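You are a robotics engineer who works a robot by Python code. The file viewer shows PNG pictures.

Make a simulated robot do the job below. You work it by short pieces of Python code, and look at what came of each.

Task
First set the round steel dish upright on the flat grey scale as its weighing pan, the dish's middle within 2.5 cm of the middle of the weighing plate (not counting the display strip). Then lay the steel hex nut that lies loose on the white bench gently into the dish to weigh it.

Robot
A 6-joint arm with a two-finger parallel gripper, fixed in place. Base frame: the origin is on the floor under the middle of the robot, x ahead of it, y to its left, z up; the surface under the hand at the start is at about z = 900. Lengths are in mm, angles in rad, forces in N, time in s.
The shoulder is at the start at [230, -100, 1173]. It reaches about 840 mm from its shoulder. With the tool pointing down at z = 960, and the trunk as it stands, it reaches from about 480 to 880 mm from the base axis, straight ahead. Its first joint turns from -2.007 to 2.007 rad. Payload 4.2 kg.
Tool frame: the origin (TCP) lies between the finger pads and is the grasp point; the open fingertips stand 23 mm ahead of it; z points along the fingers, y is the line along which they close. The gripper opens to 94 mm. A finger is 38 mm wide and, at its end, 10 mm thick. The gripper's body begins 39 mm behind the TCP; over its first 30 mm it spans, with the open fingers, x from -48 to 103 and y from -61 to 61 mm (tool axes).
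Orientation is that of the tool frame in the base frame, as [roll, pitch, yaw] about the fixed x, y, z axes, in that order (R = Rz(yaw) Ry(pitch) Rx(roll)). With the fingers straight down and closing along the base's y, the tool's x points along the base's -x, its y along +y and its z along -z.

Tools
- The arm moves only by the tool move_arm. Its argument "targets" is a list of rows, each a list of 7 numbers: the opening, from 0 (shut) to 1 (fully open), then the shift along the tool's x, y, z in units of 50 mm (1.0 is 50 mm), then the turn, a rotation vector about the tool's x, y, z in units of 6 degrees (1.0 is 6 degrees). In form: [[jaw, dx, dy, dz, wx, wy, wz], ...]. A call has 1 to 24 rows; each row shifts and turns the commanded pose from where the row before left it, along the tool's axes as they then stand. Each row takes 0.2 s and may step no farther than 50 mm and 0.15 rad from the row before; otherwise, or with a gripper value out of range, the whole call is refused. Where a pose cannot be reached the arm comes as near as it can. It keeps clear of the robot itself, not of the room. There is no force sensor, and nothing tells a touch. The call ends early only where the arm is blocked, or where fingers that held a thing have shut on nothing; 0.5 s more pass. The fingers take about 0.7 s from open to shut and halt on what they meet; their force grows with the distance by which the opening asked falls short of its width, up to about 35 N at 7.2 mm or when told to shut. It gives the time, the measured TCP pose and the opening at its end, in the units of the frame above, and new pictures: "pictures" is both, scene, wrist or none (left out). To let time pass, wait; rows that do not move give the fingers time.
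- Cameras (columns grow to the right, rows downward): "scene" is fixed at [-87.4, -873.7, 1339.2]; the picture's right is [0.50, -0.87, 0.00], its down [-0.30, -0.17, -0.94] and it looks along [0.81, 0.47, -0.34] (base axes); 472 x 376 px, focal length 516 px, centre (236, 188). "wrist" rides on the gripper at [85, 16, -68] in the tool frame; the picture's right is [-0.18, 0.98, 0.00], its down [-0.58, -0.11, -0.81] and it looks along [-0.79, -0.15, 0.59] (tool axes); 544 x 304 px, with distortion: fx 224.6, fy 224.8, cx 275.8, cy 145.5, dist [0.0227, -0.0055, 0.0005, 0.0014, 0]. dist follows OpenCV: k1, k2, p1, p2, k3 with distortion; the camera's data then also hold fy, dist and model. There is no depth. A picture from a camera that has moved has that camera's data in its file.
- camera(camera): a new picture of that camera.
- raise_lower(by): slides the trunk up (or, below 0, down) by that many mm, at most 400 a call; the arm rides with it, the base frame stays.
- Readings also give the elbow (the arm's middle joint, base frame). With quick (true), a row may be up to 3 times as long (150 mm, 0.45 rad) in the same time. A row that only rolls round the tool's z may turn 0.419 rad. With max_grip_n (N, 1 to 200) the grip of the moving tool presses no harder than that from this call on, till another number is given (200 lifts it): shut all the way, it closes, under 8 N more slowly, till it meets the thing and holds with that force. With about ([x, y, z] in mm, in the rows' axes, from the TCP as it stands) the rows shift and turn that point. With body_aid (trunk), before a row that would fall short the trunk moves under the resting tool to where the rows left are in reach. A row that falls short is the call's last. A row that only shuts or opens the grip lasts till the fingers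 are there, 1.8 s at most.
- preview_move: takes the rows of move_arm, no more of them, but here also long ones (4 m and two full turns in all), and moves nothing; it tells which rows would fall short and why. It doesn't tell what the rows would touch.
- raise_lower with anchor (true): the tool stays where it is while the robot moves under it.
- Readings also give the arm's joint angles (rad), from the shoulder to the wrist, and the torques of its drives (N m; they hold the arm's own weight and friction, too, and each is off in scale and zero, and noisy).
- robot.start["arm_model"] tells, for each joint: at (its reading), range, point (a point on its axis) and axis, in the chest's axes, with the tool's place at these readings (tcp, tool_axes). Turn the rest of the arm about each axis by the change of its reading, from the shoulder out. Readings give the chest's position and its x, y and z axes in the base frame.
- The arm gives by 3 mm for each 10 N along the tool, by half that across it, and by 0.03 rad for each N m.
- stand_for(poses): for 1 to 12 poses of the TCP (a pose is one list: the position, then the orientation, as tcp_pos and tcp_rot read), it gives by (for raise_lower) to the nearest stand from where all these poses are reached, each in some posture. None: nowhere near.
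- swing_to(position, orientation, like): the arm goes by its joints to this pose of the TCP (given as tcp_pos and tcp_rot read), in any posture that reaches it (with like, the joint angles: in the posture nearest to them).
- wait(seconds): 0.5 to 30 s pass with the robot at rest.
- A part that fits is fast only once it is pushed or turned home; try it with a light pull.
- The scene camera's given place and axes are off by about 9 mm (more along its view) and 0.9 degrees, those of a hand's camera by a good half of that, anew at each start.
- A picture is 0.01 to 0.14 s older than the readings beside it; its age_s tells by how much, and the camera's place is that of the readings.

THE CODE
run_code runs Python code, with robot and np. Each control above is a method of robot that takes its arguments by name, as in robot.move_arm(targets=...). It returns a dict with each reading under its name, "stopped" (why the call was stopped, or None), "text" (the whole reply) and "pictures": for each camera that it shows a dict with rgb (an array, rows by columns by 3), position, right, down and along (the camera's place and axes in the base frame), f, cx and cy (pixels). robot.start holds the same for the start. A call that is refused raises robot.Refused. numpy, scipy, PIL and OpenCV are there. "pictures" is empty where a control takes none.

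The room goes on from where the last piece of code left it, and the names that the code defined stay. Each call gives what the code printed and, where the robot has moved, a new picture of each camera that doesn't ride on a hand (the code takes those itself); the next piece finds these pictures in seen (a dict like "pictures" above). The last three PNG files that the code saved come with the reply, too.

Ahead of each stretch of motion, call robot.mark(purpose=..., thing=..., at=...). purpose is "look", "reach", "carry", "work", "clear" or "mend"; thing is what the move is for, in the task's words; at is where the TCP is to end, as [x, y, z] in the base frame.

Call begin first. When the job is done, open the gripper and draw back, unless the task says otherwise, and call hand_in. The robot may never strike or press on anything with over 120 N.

Request:
begin()

```text
The code runs in /workdir/runs/start0.
clock: 0.0
tcp_pos: [465.4, -382.0, 1184.9]
tcp_rot: [-3.141, 0.0, 3.141]
gripper_width: 94.1
joint angles: [0.878, 0.168, 0.0, 2.019, 0.0, 0.955, -0.878]
joint torques: [0.41, -11.84, -1.89, -5.12, -0.08, 0.02, 0.05]
elbow: [291.2, -170.1, 1514.4]
trunk travel left (down, up): [-768.0, 222.0]
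chest position: [228.8, -0.3, 1171.8]
chest axes: [[1.0, -0.0002, 0.0], [0.0002, 1.0, 0.0001], [0.0, -0.0001, 1.0]]
at 0 s; pictures: scene
```

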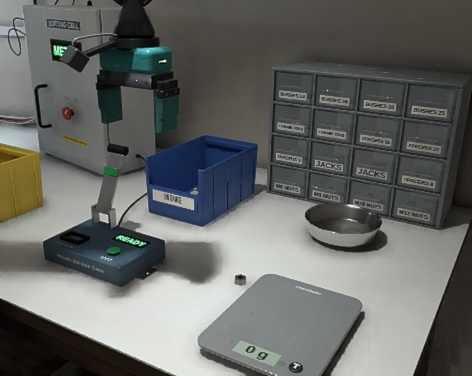

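```python
import numpy as np, cv2
from PIL import Image
print(robot.start.keys())
print(robot.start['arm_model'])
def save(p,name,s=2,crop=None):
    im=Image.fromarray(p['rgb'].astype(np.uint8))
    if crop: im=im.crop(crop)
    im=im.resize((int(im.width*s),int(im.height*s)),Image.LANCZOS); im.save(name)
sc=robot.camera(camera='scene')['pictures']['scene']
w0=robot.camera(camera='wrist')['pictures']['wrist']
for p in (sc,w0): print({k:v for k,v in p.items() if k!='rgb'})
save(sc,'s.png',3); save(w0,'w.png',3)
```

```text
dict_keys(['stopped', 'text', 'clock', 'tcp_pos', 'tcp_rot', 'gripper_width', 'joint angles', 'joint torques', 'elbow', 'trunk travel left (down, up)', 'chest position', 'chest axes', 'pictures', 'arm_model'])
{'at': [0.8772, 0.16703, 0.0, 2.019, 0.0, 0.95557, -0.87703], 'range': [[-1.95477, 1.95477], [-0.31416, 2.70526], [0.0, 0.0], [0.03491, 2.56563], [-1.46608, 1.46608], [-2.00713, 2.00713], [-3.00197, 3.00197]], 'point': [[0.0, -99.9, -99.9], [0.0, -99.9, 0.1], [11.1, -113.3, 103.6], [60.1, -172.3, 339.0], [195.8, -335.5, 233.6], [235.5, -383.3, 189.7], [235.5, -383.3, 119.7]], 'axis': [[0.0, -0.0001, -1.0], [0.769, 0.6393, 0.0], [0.0, 0.0, 0.0], [0.769, 0.6393, 0.0], [-0.3689, 0.4438, -0.8167], [0.7689, 0.6393, 0.0], [0.0001, -0.0001, -1.0]], 'slides': [False, False, False, False, False, False, False], 'tcp': [235.6, -383.3, 12.7], 'tool_axes': [[-1.0, 0.0001, -0.0001], [0.0001, 1.0, -0.0001], [0.0001, -0.0001, -1.0]]}
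{'position': array([ -87.4, -873.7, 1339.2]), 'right': array([ 0.4986, -0.8668,  0.    ]), 'down': array([-0.2991, -0.172 , -0.9386]), 'along': array([ 0.8136,  0.468 , -0.345 ]), 'f': 516.5, 'cx': 236.0, 'cy': 188.0, 'age_s': 0.016}
{'position': array([ 380.3, -367. , 1255.4]), 'right': array([1.837e-01, 9.829e-01, 3.000e-04]), 'down': array([ 0.5808, -0.1088,  0.8068]), 'along': array([ 0.7931, -0.148 , -0.5908]), 'f': 224.6, 'cx': 275.8, 'cy': 145.5, 'fy': 224.8, 'dist': array([ 0.0227, -0.0055,  0.0005,  0.0014,  0.    ]), 'model': 'radial', 'age_s': 0.046}
at 0 s; pictures: s.png, w.png
```

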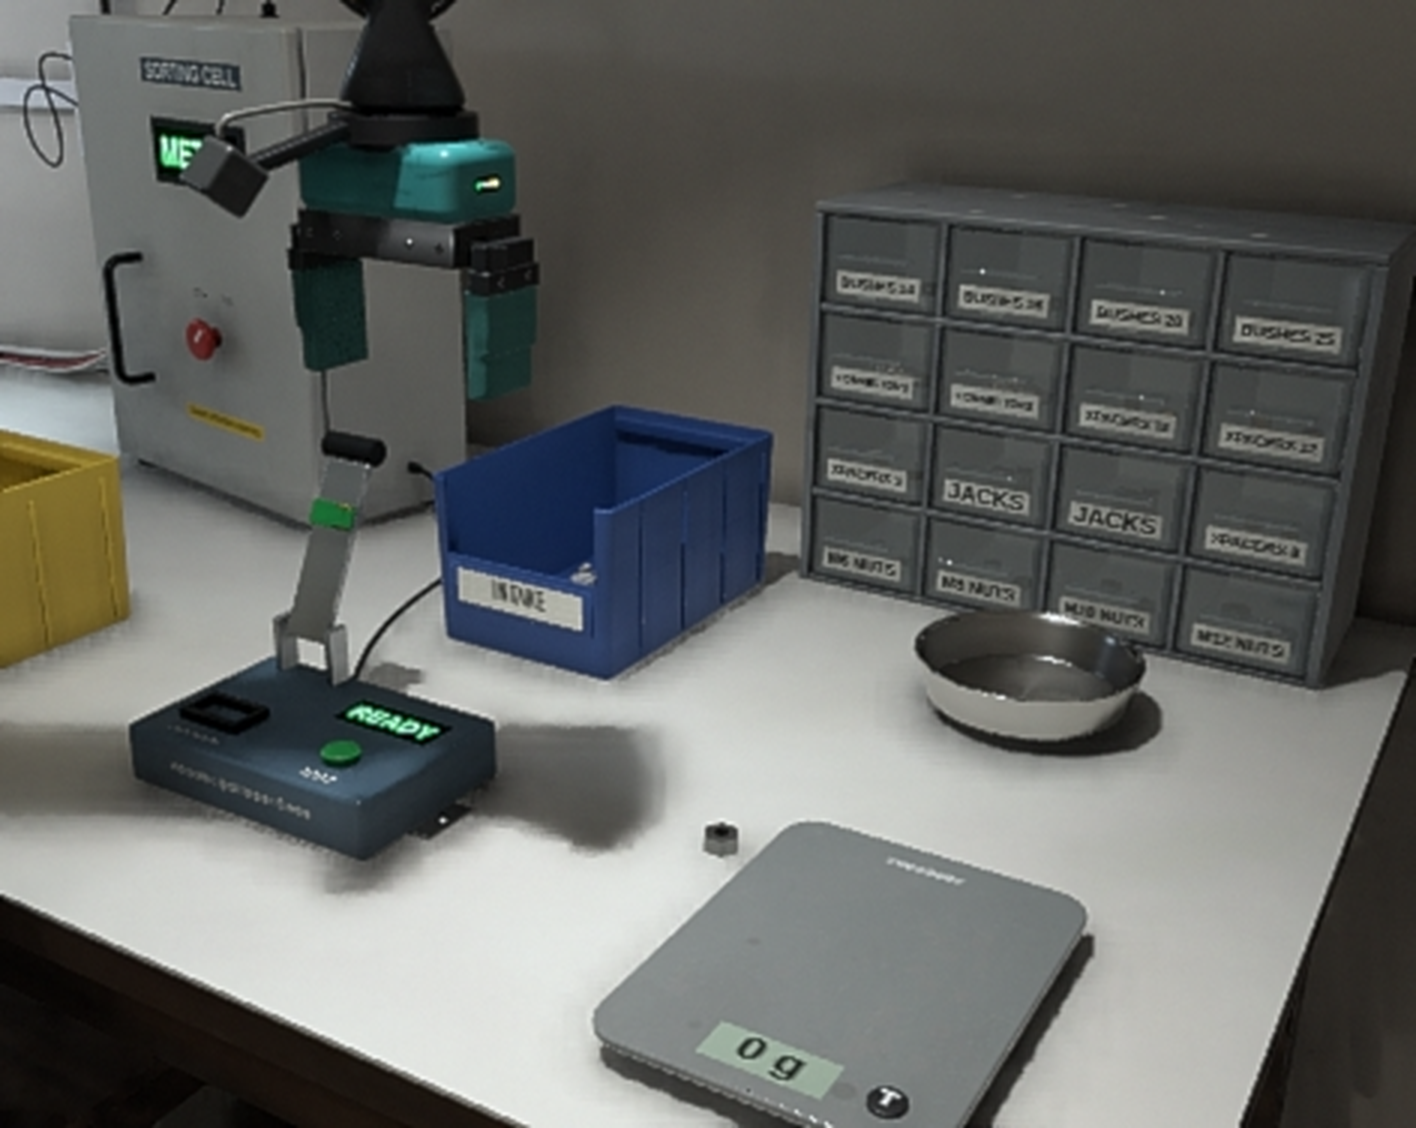

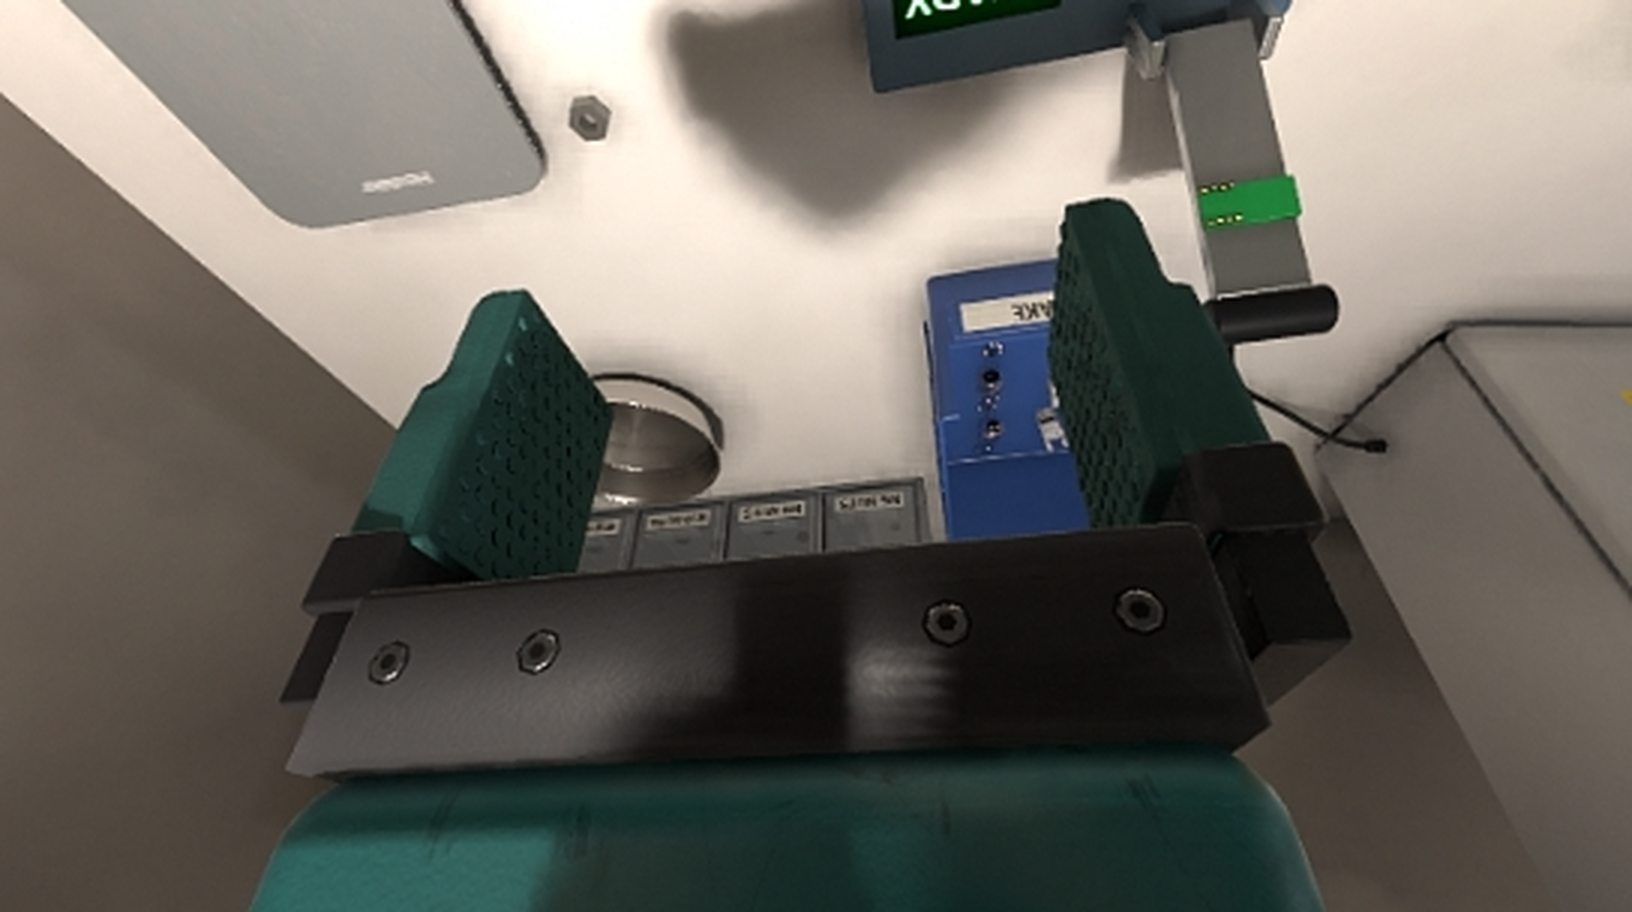

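```python
from scipy.spatial.transform import Rotation as Rot
def ray(p,u,v):
    if 'dist' in p:
        K=np.array([[p['f'],0,p['cx']],[0,p['fy'],p['cy']],[0,0,1]])
        x,y=cv2.undistortPoints(np.array([[[u,v]]],float),K,np.array(p['dist'],float))[0,0]
    else: x,y=(u-p['cx'])/p['f'],(v-p['cy'])/p['f']
    d=x*np.array(p['right'])+y*np.array(p['down'])+np.array(p['along'])
    return np.array(p['position'],float),d/np.linalg.norm(d)
def onz(p,u,v,z):
    o,d=ray(p,u,v); return o+d*(z-o[2])/d[2]
def proj(p,X):
    X=np.atleast_2d(X)-p['position']
    c=np.stack([X@p['right'],X@p['down'],X@p['along']],1)
    if 'dist' in p:
        K=np.array([[p['f'],0,p['cx']],[0,p['fy'],p['cy']],[0,0,1]])
        return cv2.projectPoints(c,np.zeros(3),np.zeros(3),K,np.array(p['dist'],float))[0][:,0]
    return c[:,:2]/c[:,2:]*p['f']+[p['cx'],p['cy']]
def tri(obs):
    A=np.zeros((3,3));b=np.zeros(3);rs=[]
    for p,u,v in obs:
        o,d=ray(p,u,v);M=np.eye(3)-np.outer(d,d);A+=M;b+=M@o;rs.append((o,M))
    X=np.linalg.solve(A,b)
    return X,[round(float(np.linalg.norm(M@(X-o))),1) for o,M in rs]
np.set_printoptions(precision=3,suppress=True)
c=lambda a:(a+.5)/3-.5
print('nut',tri([(sc,c(720),c(838)),(w0,c(590),c(117))]))
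print('logo',tri([(sc,c(925),c(871)),(w0,c(396),c(182))]))
print('drawer corner',tri([(sc,c(804),c(577)),(w0,c(922),c(478))]))
print('tester corner',tri([(sc,c(494),c(722)),(w0,c(877),c(92))]))
save(sc,'a.png',10,(290,190,400,260)); save(sc,'b.png',6,(185,260,375,376)); save(w0,'c.png',8,(170,105,260,185))
```

```text
nut (array([ 537.329, -520.084,  921.069]), [1.1, 1.1])
logo (array([ 546.27 , -632.809,  931.293]), [0.1, 0.1])
drawer corner (array([ 916.91 , -379.118,  916.782]), [2.2, 2.2])
tester corner (array([ 534.796, -374.614,  954.55 ]), [1.5, 1.5])
at 0 s; pictures: a.png, b.png, c.png
```

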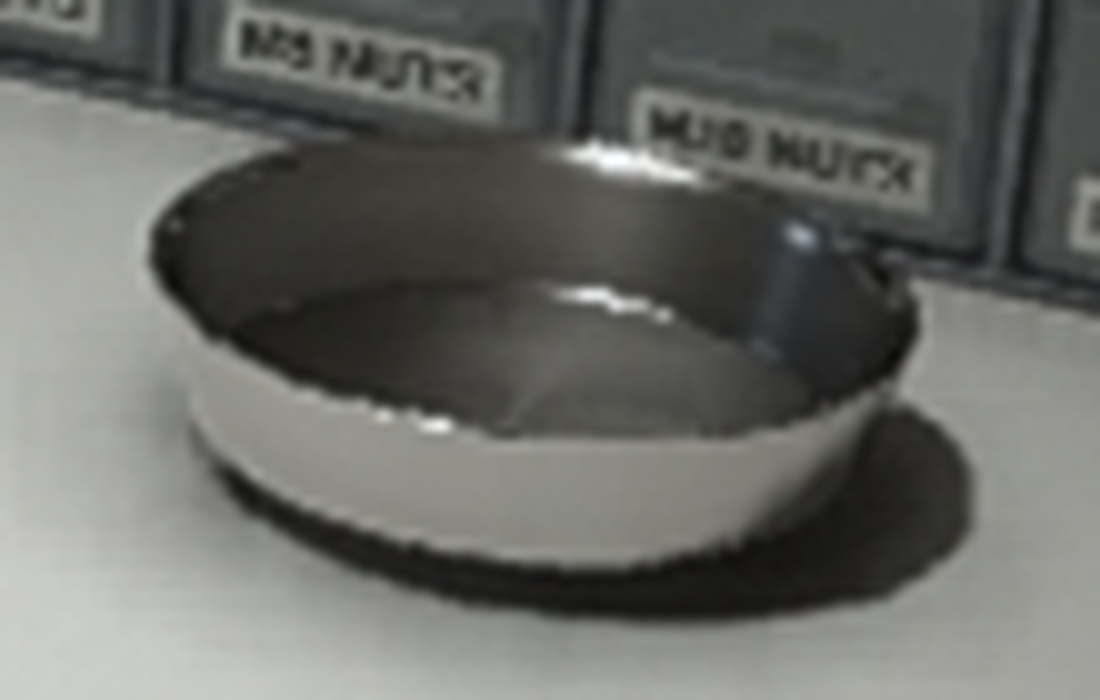

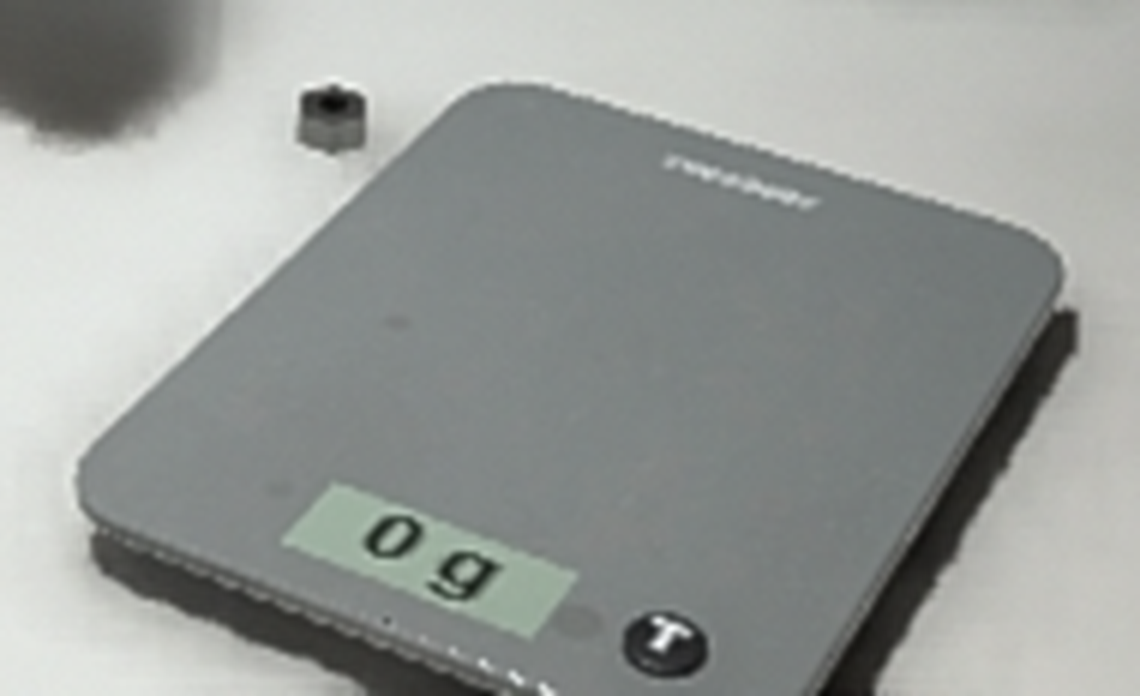

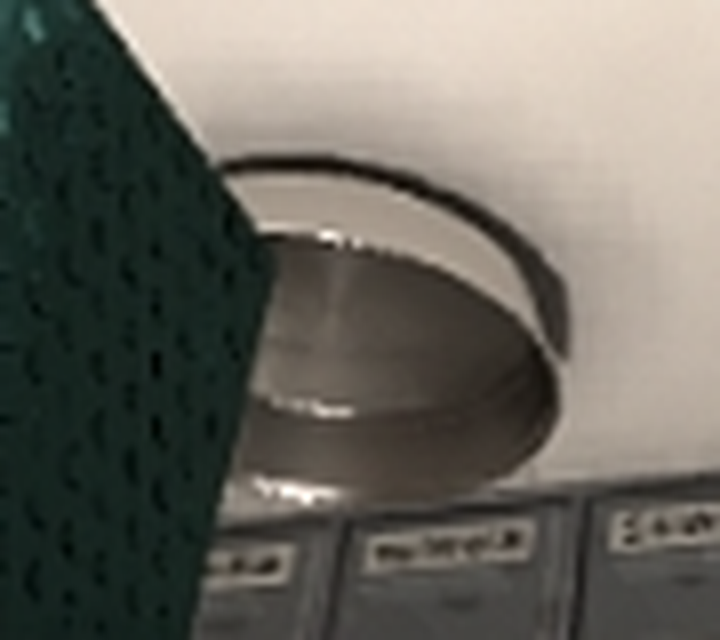

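```python
from scipy.optimize import least_squares
def pts(l,s,o): return [((u+.5)/s-.5+o[0],(v+.5)/s-.5+o[1]) for u,v in l]
rim_s=pts([(148,255),(175,200),(250,158),(340,138),(620,148),(780,198),(880,255),(920,320),(880,390),(780,432),(640,442),(500,436),(380,414),(250,362),(180,310)],10,(290,190))
rim_w=pts([(270,233),(340,235),(420,257),(500,303),(548,355),(560,400),(535,450),(480,482),(400,500),(310,503)],8,(170,105))
def fitcirc(obs,x0,z=None):
    def f(x):
        zz=x[2] if z is None else z
        return np.concatenate([[np.linalg.norm(onz(p,u,v,zz)[:2]-x[:2])-x[3] for u,v in l] for p,l in obs])
    r=least_squares(f,x0);return r.x,r.fun
print(fitcirc([(sc,rim_s),(w0,rim_w)],[760,-600,945,65]))
base_s=pts([(200,430),(260,490),(380,540),(500,566),(600,570),(700,552),(780,515)],10,(290,190))
base_w=pts([(230,175),(300,168),(380,182),(450,210),(510,255)],8,(170,105))
print(fitcirc([(sc,base_s),(w0,base_w)],[760,-600,915,55],915))
for z in (920,931):
  print(z)
  for n,l in dict(left=[(100,440),(440,105)],far=[(560,88),(1020,225)],right=[(1055,300),(810,690)],near=[(110,522),(520,690)],disp=[(333,482),(578,573),(530,638),(281,543)],T=[(665,643)]).items():
    print(n,[onz(sc,u,v,z)[:2].round(0) for u,v in pts(l,6,(185,260))])
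  for n,l in dict(left=[(448,0),(535,145)],far=[(520,193),(330,227)],right=[(275,212),(62,0)]).items():
    print('w',n,[onz(w0,u,v,z)[:2].round(0) for u,v in pts(l,3,(0,0))])
print('drawers',onz(sc,c(804),c(577),915),onz(sc,c(1315),c(688),915))
o,d=ray(sc,c(1385),c(268)); print(o+d*(900-o[0])/d[0])
o,d=ray(sc,c(818),c(205)); print(o+d*(917-o[0])/d[0])
print('lever',tri([(sc,c(353),c(447)),(w0,c(1268),c(314))]))
```

```text
(array([ 781.794, -603.098,  954.149,   71.342]), array([-0.934,  0.478,  2.355,  2.827,  0.614, -2.538, -1.598, -0.208,
        1.724,  3.135,  0.606,  0.24 , -0.426, -2.61 , -2.861, -2.15 ,
        0.712,  1.329,  0.631,  0.823,  0.757, -0.33 , -1.774, -1.962,
        1.161]))
(array([ 789.241, -598.61 ,  915.633,   53.666]), array([ 3.745, -1.208, -4.009, -2.534, -1.293, -1.245,  0.853,  5.76 ,
        3.348, -0.116, -1.856, -1.444]))
920
left [array([ 392., -544.]), array([ 560., -542.])]
far [array([ 584., -565.]), array([ 580., -694.])]
right [array([ 552., -712.]), array([ 394., -711.])]
near [array([ 369., -562.]), array([ 366., -661.])]
disp [array([ 405., -597.]), array([ 404., -656.]), array([ 381., -656.]), array([ 381., -597.])]
T [array([ 393., -680.])]
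w left [array([ 476., -557.]), array([ 546., -555.])]
w far [array([ 570., -579.]), array([ 571., -700.])]
w right [array([ 557., -723.]), array([ 446., -724.])]
931
left [array([ 380., -553.]), array([ 543., -550.])]
far [array([ 567., -574.]), array([ 563., -699.])]
right [array([ 535., -716.]), array([ 382., -715.])]
near [array([ 357., -570.]), array([ 354., -667.])]
disp [array([ 392., -604.]), array([ 391., -662.]), array([ 368., -662.]), array([ 369., -605.])]
T [array([ 380., -686.])]
w left [array([ 473., -551.]), array([ 540., -549.])]
w far [array([ 564., -572.]), array([ 565., -689.])]
w right [array([ 551., -711.]), array([ 444., -713.])]
drawers [ 926.354 -375.737  915.   ] [ 908.475 -757.063  915.   ]
[ 900.    -762.292 1189.434]
[ 917.    -384.733 1200.346]
lever (array([ 564.978, -254.67 , 1089.916]), [3.3, 3.3])
at 0 s; pictures: none, as the robot has not moved
```

```python
from PIL import ImageDraw
def pose(r): return np.array(r['tcp_pos'],float),Rot.from_euler('xyz',r['tcp_rot'])
def overlay(p,name,curves,s=3,crop=None):
    im=Image.fromarray(p['rgb'].astype(np.uint8))
    o=(0,0)
    if crop: im=im.crop(crop);o=crop[:2]
    im=im.resize((im.width*s,im.height*s),Image.LANCZOS);d=ImageDraw.Draw(im)
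    for X,col in curves:
        for u,v in (proj(p,X)-o+.5)*s-.5: d.ellipse([u-1.5,v-1.5,u+1.5,v+1.5],fill=col)
    im.save(name)
def fingers(P,R,w):
    L=[]
    for s in(-1,1):
        L+=[[x,s*w/2,23] for x in np.linspace(-19,19,12)]
        L+=[[x,s*w/2,z] for x in(-19,19) for z in np.linspace(-23,23,12)]
        L+=[[19,s*(w/2+t),23] for t in np.linspace(0,10,5)]
    return P+R.apply(L)
P0,R0=pose(robot.start)
overlay(w0,'a.png',[(fingers(P0,R0,94),'red')])
overlay(sc,'b.png',[(fingers(P0,R0,94),'red')],8,(80,50,200,150))
Rdown=Rot.from_matrix(np.diag([-1.,1,-1]))
def Rg(phi,tilt):
    e=np.array([np.cos(phi),np.sin(phi),0]);up=np.array([0,0,1.])
    z=-up*np.cos(tilt)-e*np.sin(tilt); y=e*np.cos(tilt)-up*np.sin(tilt)
    return Rot.from_matrix(np.stack([np.cross(y,z),y,z],1))
def rows_from(P,R,seq):
    rows=[]
    for Q,S,j in seq:
        rows.append([float(j)]+list(map(float,R.inv().apply(Q-P)/50))+list(map(float,(R.inv()*S).as_rotvec()/np.radians(6))))
        P,R=Q,S
    return rows
def ease(t): return t*t*(3-2*t)
def line(P,R,Q,S,j0,j1,n):
    rv=(R.inv()*S).as_rotvec()
    return [(P+(Q-P)*ease(t),R*Rot.from_rotvec(rv*ease(t)),j0+(j1-j0)*t) for t in np.linspace(0,1,n+1)[1:]]
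phi=np.radians(135);tilt=np.radians(22)
e=np.array([np.cos(phi),np.sin(phi),0])
RG=Rg(phi,tilt);G=np.array([782,-603,950])+e*69
pre=G-RG.apply([0,0,90])
print(G,pre,RG.as_euler('xyz'))
PL=np.array([485,-632,966])+e*69
r=robot.preview_move(targets=rows_from(P0,R0,[(pre,RG,.5),(G-[0,0,15],RG,.5),(G+[0,0,70],RG,.5),(PL+[0,0,50],RG,.5),(PL,RG,.5),(np.array([537,-520,1000]),Rdown,.5),(np.array([537,-520,930]),Rdown,.5)]))
print(r['text'])
```

```text
[ 733.21 -554.21  950.  ] [ 709.37  -530.37  1033.447] [-2.758  0.    -2.356]
every row is in reach
at 0 s; pictures: scene, a.png, b.png
```

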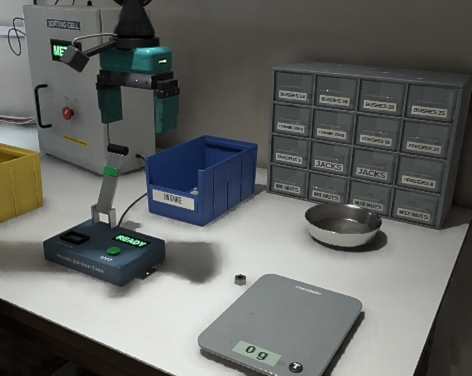

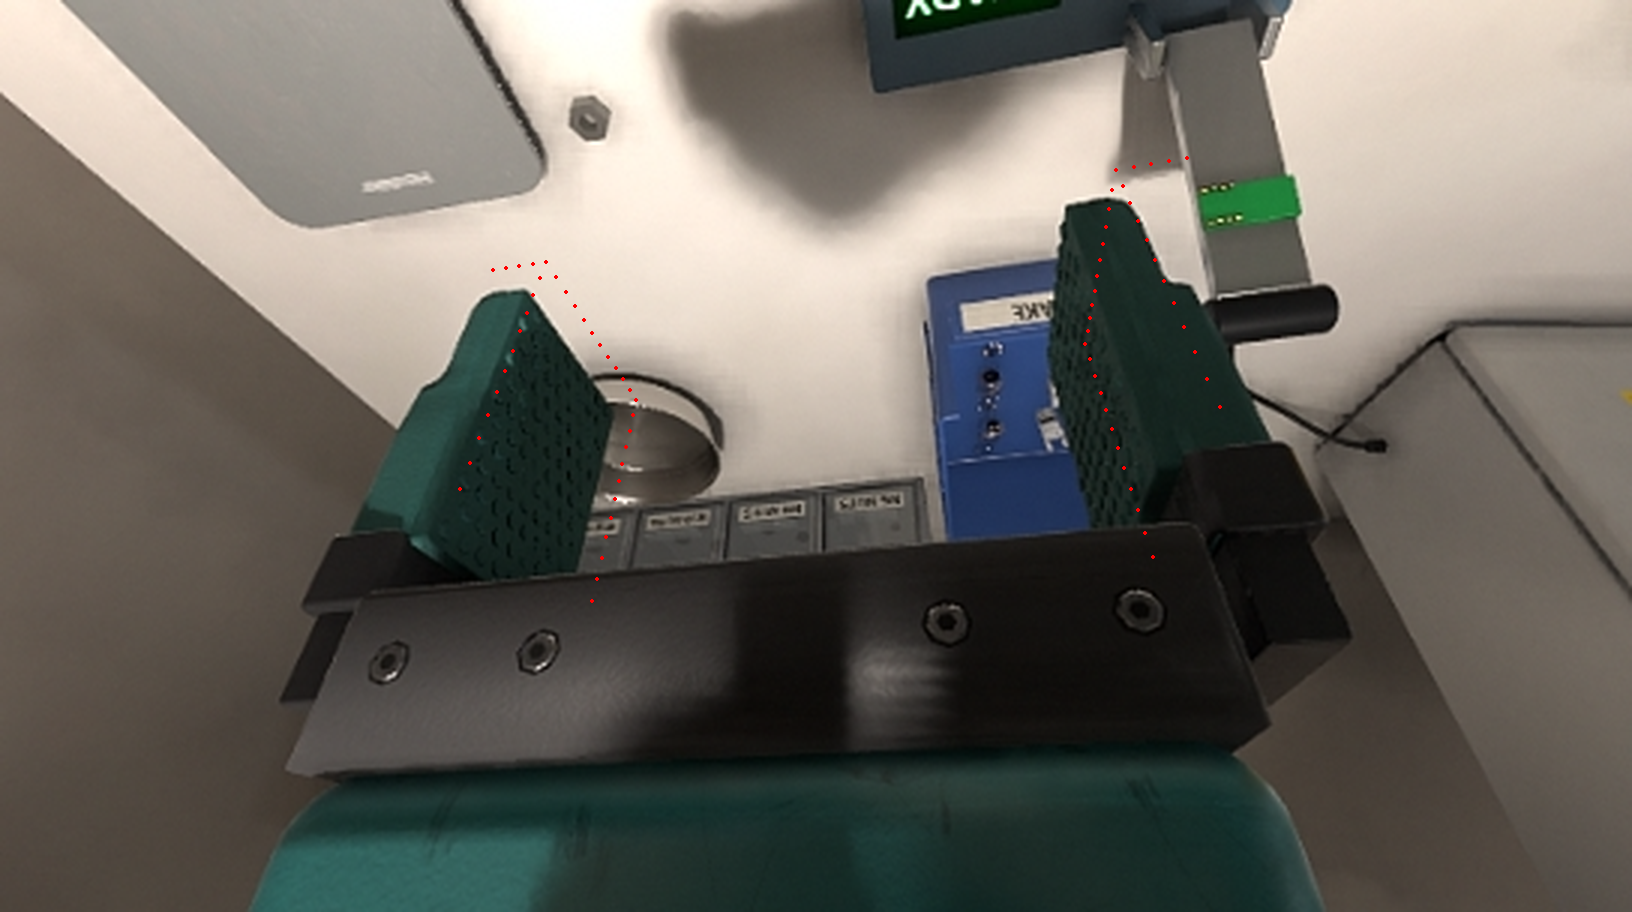

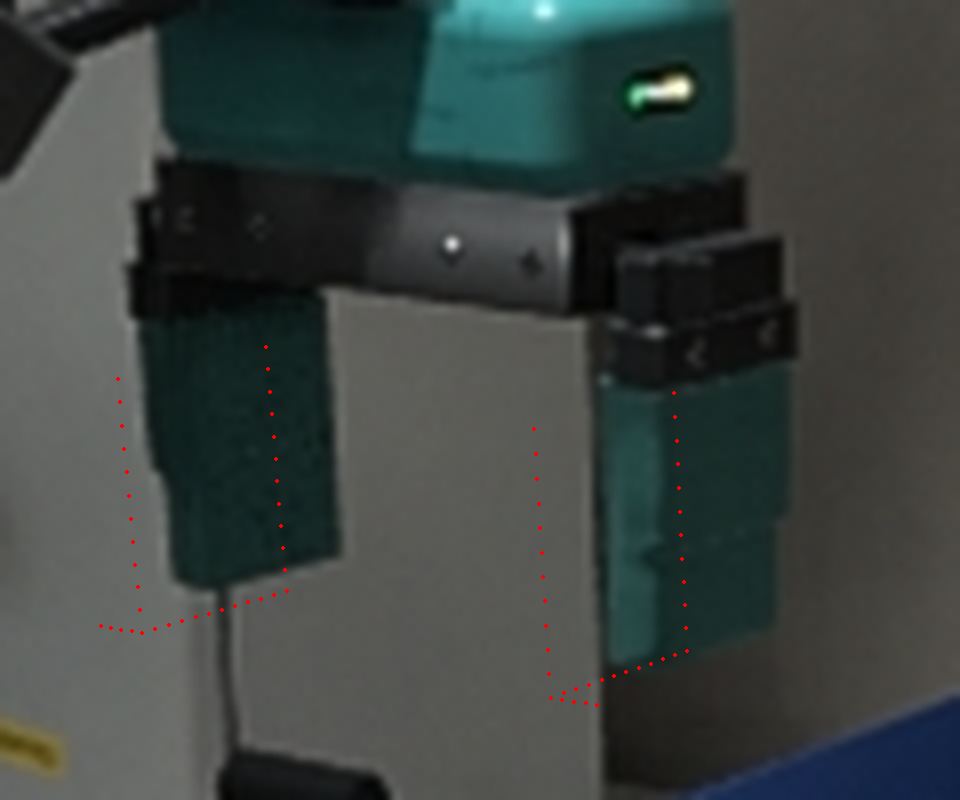

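```python
robot.mark(purpose='reach',thing='round steel dish',at=[736,-557,944])
seq=line(P0,R0,pre,RG,1,.5,12)
r1=robot.move_arm(targets=rows_from(P0,R0,seq),pictures='both')
print(r1['text'])
w1=r1['pictures']['wrist'];s1=r1['pictures']['scene']
save(w1,'a.png',3);save(s1,'b.png',3)
```

```text
clock: 2.9
tcp_pos: [710.3, -531.7, 1032.9]
tcp_rot: [-2.762, 0.0, -2.361]
gripper_width: 47.0
joint angles: [0.721, 0.951, 0.0, 1.232, 0.03, 0.579, -1.524]
joint torques: [0.65, -23.85, -2.05, -5.81, -0.07, -0.44, 0.07]
elbow: [458.4, -302.5, 1346.7]
joints allow a turn about the tool's z of: [4.538, -1.396]
trunk travel left (down, up): [-768.0, 222.0]
chest position: [228.8, -0.2, 1171.8]
chest axes: [[1.0, 0.0, 0.0], [0.0, 1.0, 0.0001], [0.0, -0.0001, 1.0]]
at 3 s; pictures: scene, a.png, b.png
```

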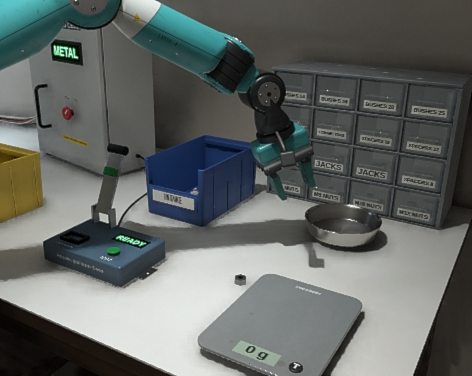

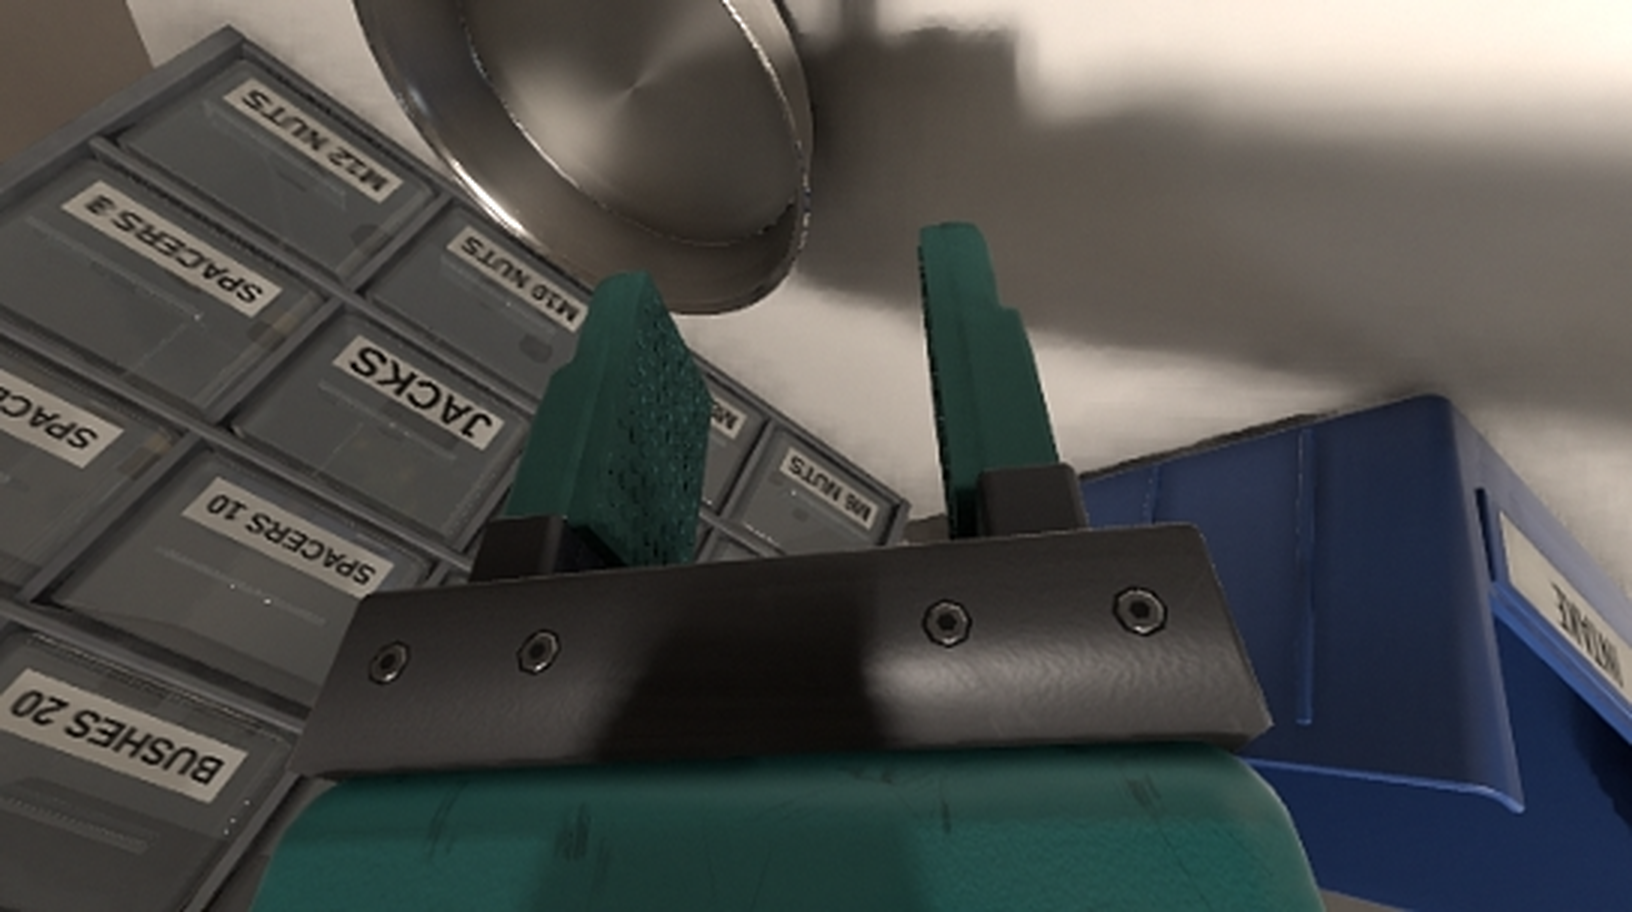

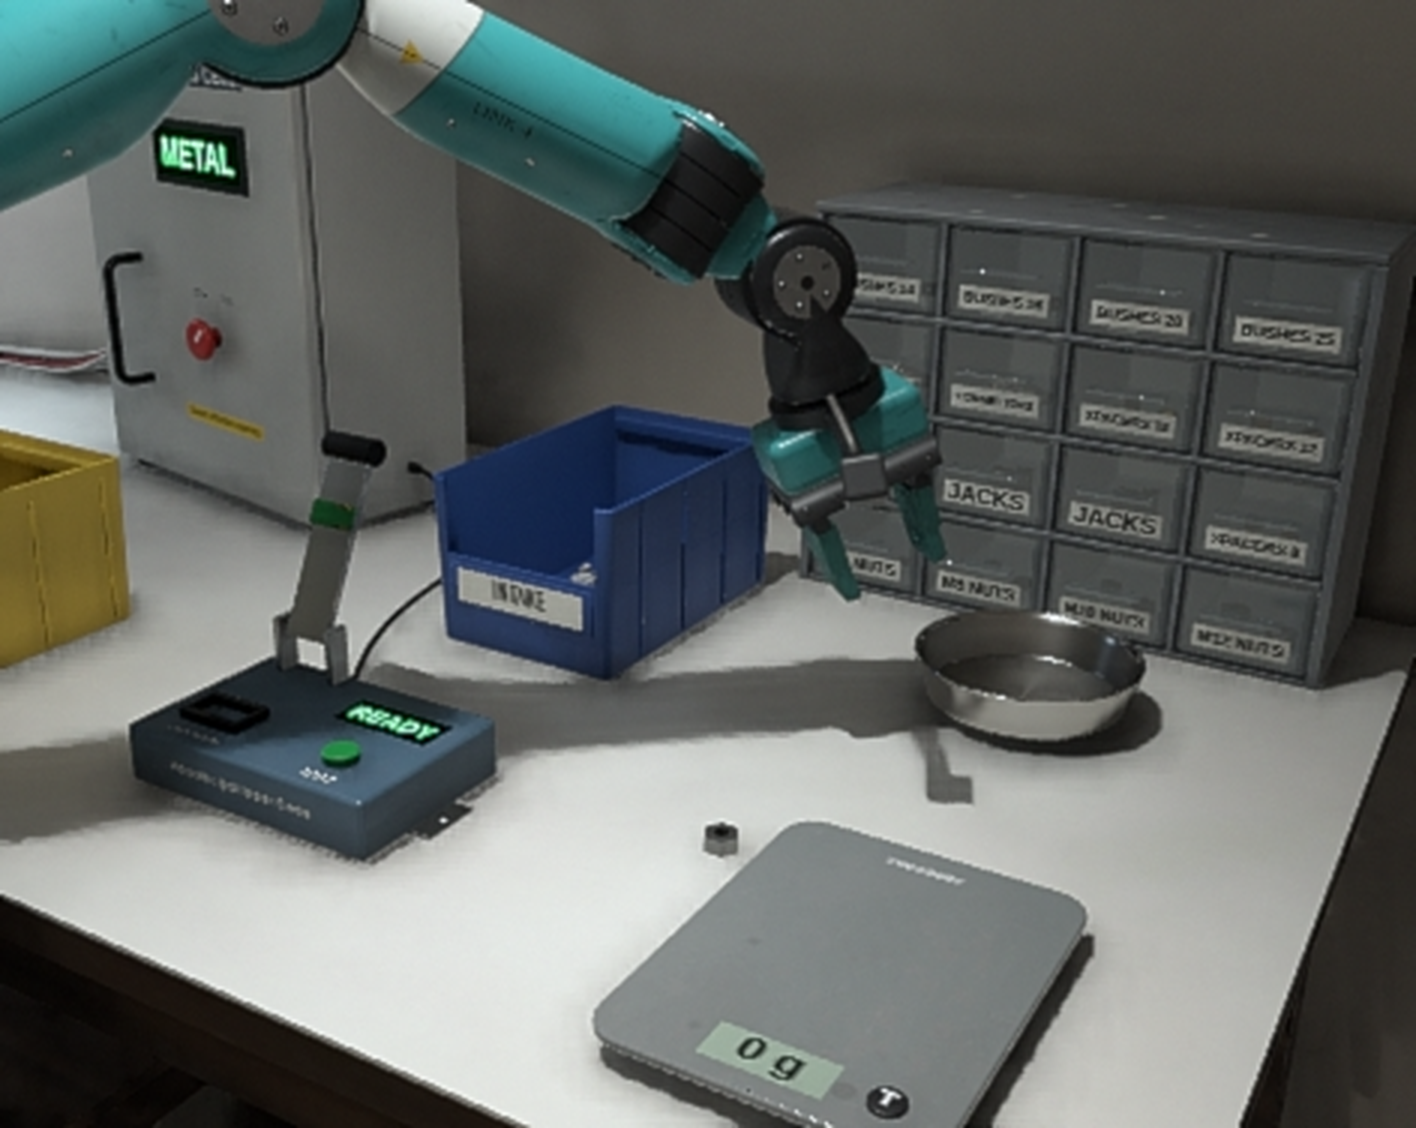

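```python
save(s1,'a.png',8,(255,140,455,240));save(w1,'b.png',6,(60,0,320,150));save(w0,'c.png',8,(185,130,325,195))
print({k:v for k,v in w1.items() if k!='rgb'})
P1,R1=pose(r1)
for (P,R,w) in((P0,R0,w0),(P1,R1,w1)):
    print(R.inv().apply(w['position']-P),R.inv().apply([w['right'],w['down'],w['along']]))
```

```text
{'position': array([ 622.1, -562.7, 1091. ]), 'right': array([-0.512,  0.778, -0.364]), 'down': array([0.274, 0.55 , 0.789]), 'along': array([ 0.814,  0.304, -0.495]), 'f': 224.6, 'cx': 275.8, 'cy': 145.5, 'fy': 224.8, 'dist': array([ 0.023, -0.005,  0.001,  0.001,  0.   ]), 'model': 'radial', 'age_s': 0.025}
[ 85.109  14.908 -70.509] [[-0.183  0.983 -0.001]
 [-0.581 -0.109 -0.807]
 [-0.793 -0.147  0.591]]
[ 84.481  15.662 -68.801] [[-0.183  0.983 -0.   ]
 [-0.582 -0.109 -0.806]
 [-0.792 -0.148  0.592]]
at 3 s; pictures: a.png, b.png, c.png
```

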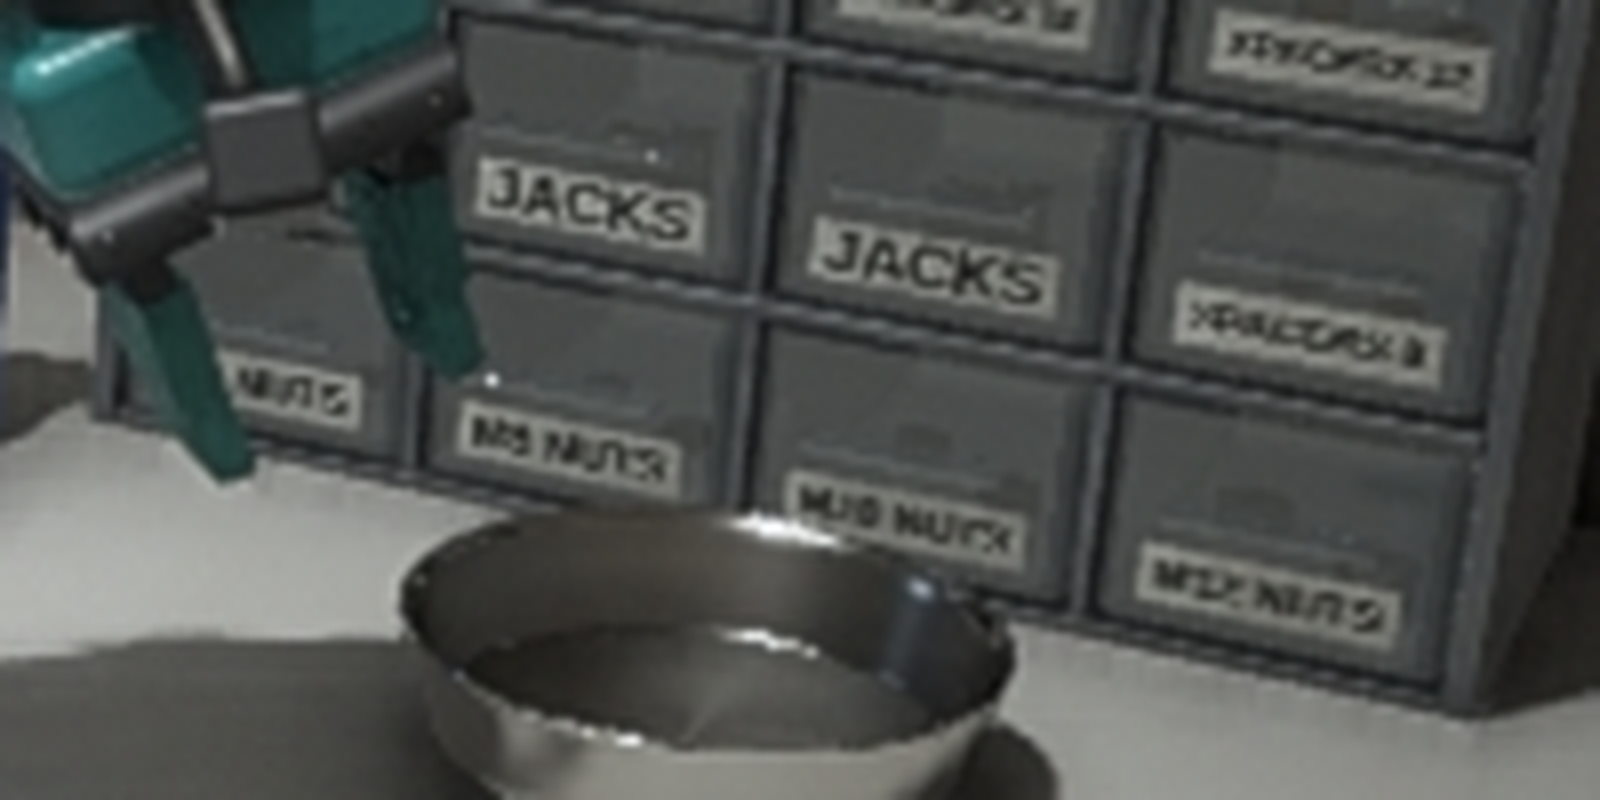

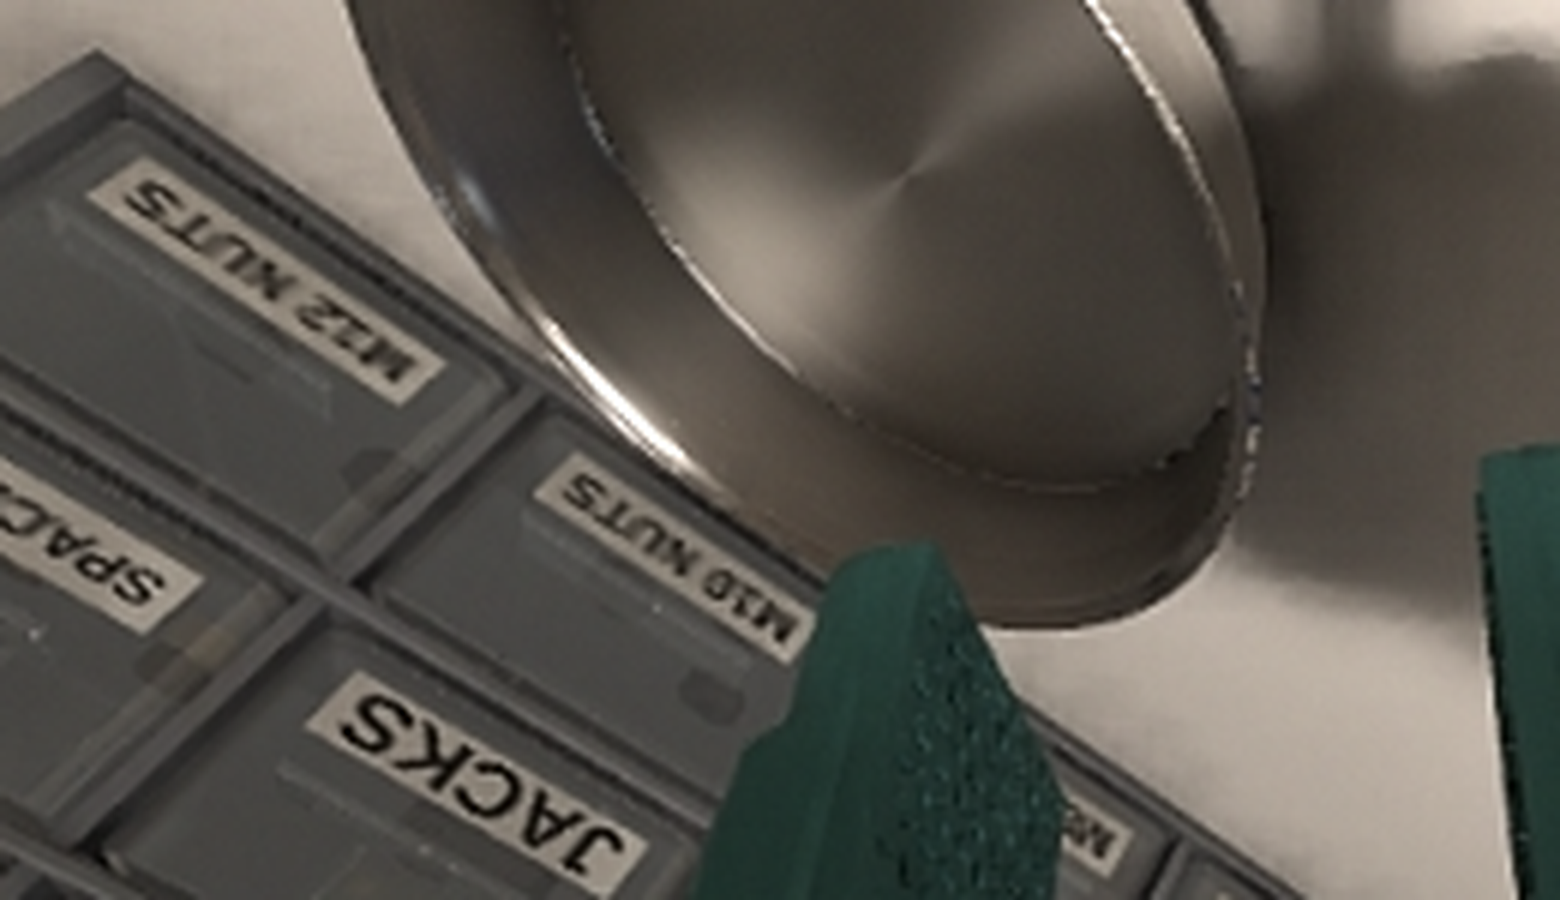

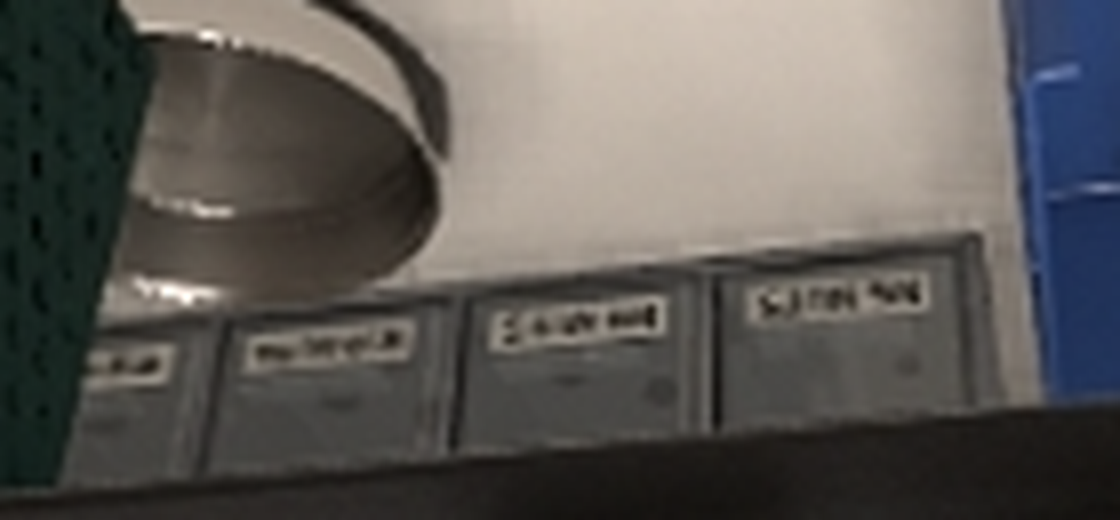

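```python
def q(u,v,s=3,o=(0,0)): return np.array([(u+.5)/s-.5+o[0],(v+.5)/s-.5+o[1]])
S8=lambda u,v:('s',q(u,v,8,(255,140)));W1=lambda u,v:('w1',q(u,v,6,(60,0)));W0=lambda u,v:('w0',q(u,v,8,(185,130)))
T=lambda k,u,v:(k,q(u,v))
views={'s':sc,'w0':w0,'w1':w1}
tools={'w0':(P0,R0),'w1':(P1,R1)}
feat={
'm12tl':[S8(1143,543),W1(401,406),W0(167,380)],'m12tr':[S8(1402,592),W1(87,195)],'m12br':[S8(1394,650),W1(138,157)],'m12bl':[S8(1135,598),W1(446,364),W0(174,345)],
'm10tl':[S8(787,474),W1(788,665),W0(412,357)],'m10tr':[S8(1027,516),W1(533,495),W0(241,373)],'m10br':[S8(1022,571),W1(574,453),W0(246,337)],
'jtr':[S8(1061,257),W1(305,724)],'jbr':[S8(1055,318),W1(359,671)],'jbl':[S8(809,275),W1(648,840)],
'stl':[S8(1178,285),W1(143,634)],'sbl':[S8(1171,341),W1(204,579)],'sbr':[S8(1438,388),T('w1',100,180)],'str':[S8(1446,329),T('w1',61,207)],
'm8tl':[S8(460,399),W1(1112,875),W0(667,335)],'m8bl':[S8(457,455),W1(1134,829),W0(668,298)],'m8tr':[S8(685,441),W0(489,350)],'m8br':[S8(682,497),W0(492,314)],
'm6tr':[S8(363,377),T('w1',779,470),W0(747,325)],'m6br':[S8(361,430),T('w1',790,448),W0(746,289)],'m6bl':[T('w1',877,504),W0(927,273)],'m6tl':[T('w1',869,527),W0(930,310)],
'cabBR':[S8(1470,717),W1(98,50)],'cabBL':[S8(90,417),T('w1',908,500),W0(982,232)],
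'inBR':[T('s',583,632),T('w1',1499,510),T('w0',960,302)],'inTR':[T('s',582,599),T('w1',1507,585),T('w0',963,332)],
'nut':[T('s',720,838),T('w0',590,117)],'logo':[T('s',925,871),T('w0',396,182)],'tester':[T('s',494,722),T('w0',877,92)],
}
# finger corners: view, tool pose key, sign x, y, pixel
fing=[('w0','w0',1,-47,q(528,290)),('w0','w0',-1,-47,q(613,408)),('w0','w0',1,47,q(1066,205)),('w0','w0',-1,47,q(1048,355)),
('w1','w1',1,-23.5,q(645,271)),('w1','w1',-1,-23.5,q(711,398)),('w1','w1',1,23.5,q(921,227)),
('s','w0',-1,47,q(341,555,8,(80,50))),('s','w0',1,47,q(210,590,8,(80,50))),('s','w0',1,-47,q(610,662,8,(80,50))),('s','w0',-1,-57,q(778,628,8,(80,50))),
('s','w1',1,23.5,q(255,474,8,(255,140))),('s','w1',1,-23.5,q(452,381,8,(255,140)))]
circ={'rim':[('s',rim_s),('w0',rim_w),('w1',pts([(346,0),(380,90),(430,190),(500,292),(560,368),(640,448),(720,510),(800,565),(1000,628),(1080,627),(1160,600),(1220,545),(1255,460),(1260,380),(1240,280),(1205,185),(1155,85),(1100,0)],6,(60,0)))],
'floor':[('w1',pts([(560,20),(595,125),(670,243),(760,345),(850,412),(950,466),(1060,490),(1160,465),(1220,410)],6,(60,0))),('s',pts([(240,325),(320,295),(420,281),(520,284),(600,297),(665,315),(760,355),(810,390)],10,(290,190))),('w0',pts([(270,402),(340,412),(420,412),(490,388)],8,(170,105)))],
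'base':[('s',base_s),('w0',base_w),('w1',pts([(1190,0),(1228,85),(1255,170),(1266,250)],6,(60,0)))]}
centre=[W1(910,177)]
def corr(p,d):
    M=np.stack([p['right'],p['down'],p['along']],1); u,_,vt=np.linalg.svd(M);M=u@vt
    N=M@Rot.from_rotvec(d[3:]).as_matrix()
    o=dict(p);o['position']=p['position']+M@d[:3];o['right'],o['down'],o['along']=N.T;return o
Mt=np.array([[-0.1833,0.983,0],[-0.5815,-0.1085,-0.8063],[-0.7926,-0.1478,0.5915]]).T
def toolof(p):
    M=np.stack([p['right'],p['down'],p['along']],1);R=Rot.from_matrix(M@Mt.T);return p['position']-R.apply([85,15.8,-68.3]),R
th=np.linspace(0,2*np.pi,361)
def circle(cx,cy,z,r,t=th): return np.stack([cx+r*np.cos(t),cy+r*np.sin(t),z+0*t],1)
def curvedist(C,l):
    out=[]
    for pt in l:
        i=np.argmin(((C[:-1]/2+C[1:]/2-pt)**2).sum(1));d=C[i+1]-C[i];v=pt-C[i];out.append((d[0]*v[1]-d[1]*v[0])/np.linalg.norm(d))
    return np.array(out)
def BA(extra=None,ex0=[]):
    names=list(feat);wk=[k for k in views if k!='s']
    X0=np.concatenate([tri([(views[k],*uv) for k,uv in feat[n]])[0] for n in names])
    n0=23+6*len(wk)
    x0=np.concatenate([np.zeros(12),[782,-603,954,71,918,55,915,55,18,23,0],np.zeros(6*len(wk)),X0,ex0])
    def cams(x):
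        V={'s':corr(views['s'],x[:6])}
        for i,k in enumerate(wk): V[k]=corr(views[k],x[6:12]+x[23+6*i:29+6*i])
        return V
    def f(x,verbose=False):
        V=cams(x);r={}
        r['prior']=np.concatenate([x[:6]/[6,6,10,.01,.01,.01],x[6:12]/[3.5,3.5,5,.006,.006,.006],[(x[20]-18.5)/1,(x[21]-23)/.7,x[22],(x[16]-x[18]-0.5)/1.5],x[23:n0]/np.tile([.6,.6,.6,.002,.002,.002],len(wk))])
        Xs=x[n0:n0+3*len(names)].reshape(-1,3)
        r['feat']=np.concatenate([(proj(V[k],X)[0]-uv)/.5 for n,X in zip(names,Xs) for k,uv in feat[n]])
        L=[]
        for k,tk,sx,y,uv in fing:
            P,R=toolof(views[tk]);L.append((proj(V[k],P+R.apply([sx*x[20],y,x[21]]))[0]-uv)/(1 if k=='s' else 1.5))
        r['fing']=np.concatenate(L)
        for i,n in enumerate(['rim','floor','base']):
            C=circle(x[12],x[13],x[14+2*i],x[15+2*i])
            r[n]=np.concatenate([curvedist(proj(V[k],C),np.array(l))/.7 for k,l in circ[n]])
        r['c']=np.concatenate([proj(V[k],x[[12,13,16]])[0]-uv for k,uv in centre])
        if extra: r['extra']=extra(V,x[n0+3*len(names):],x)
        if verbose:
            for k in r: print(k,np.sqrt((r[k]**2).mean()).round(2),np.abs(r[k]).max().round(2))
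        return np.concatenate(list(r.values()))
    s=least_squares(f,x0,x_scale='jac',loss='soft_l1',f_scale=1.5,max_nfev=40);f(s.x,True)
    sd=np.sqrt(np.diag(np.linalg.pinv(s.jac.T@s.jac)))
    print('scene',s.x[:6],'wrist',s.x[6:12]);print('dish',s.x[12:22],'\nsd',sd[12:22])
    if extra: print('extra',s.x[n0+3*len(names):],'\nsd',sd[n0+3*len(names):])
    return s.x,cams(s.x),dict(zip(names,s.x[n0:n0+3*len(names)].reshape(-1,3)))
x,V,F=BA()
for n in('cabBR','cabBL','nut','logo','m12bl','m6bl','stl'):print(n,F[n])
cv=[(circle(x[12],x[13],x[14+2*i],x[15+2*i],th[::5]),col) for i,col in enumerate(['red','lime','blue'])]
overlay(V['w1'],'a.png',cv+[(fingers(*toolof(w1),47),'red')]);overlay(V['s'],'b.png',cv,10,(290,190,400,260))
```

```text
prior 0.91 3.11
feat 0.44 1.8
fing 0.43 1.07
rim 0.47 1.49
floor 0.33 0.91
base 0.68 2.28
c 0.41 0.58
scene [ -9.047  -4.016 -31.11   -0.012   0.008  -0.015] wrist [ 4.2   -1.049 -5.314 -0.001  0.007  0.001]
dish [ 800.492 -605.664  939.906   74.814  910.772   63.343  909.14    63.948
   17.832   23.023] 
sd [1.663 0.845 1.552 0.459 1.791 0.68  1.822 0.92  0.41  0.682]
cabBR [ 940.738 -768.766  897.393]
cabBL [ 943.84  -368.349  895.617]
nut [ 541.524 -519.652  905.547]
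logo [ 551.246 -637.117  917.668]
m12bl [ 939.747 -681.528  912.684]
m6bl [ 942.712 -389.522  910.38 ]
stl [ 938.625 -681.268 1001.965]
at 3 s; pictures: a.png, b.png
```

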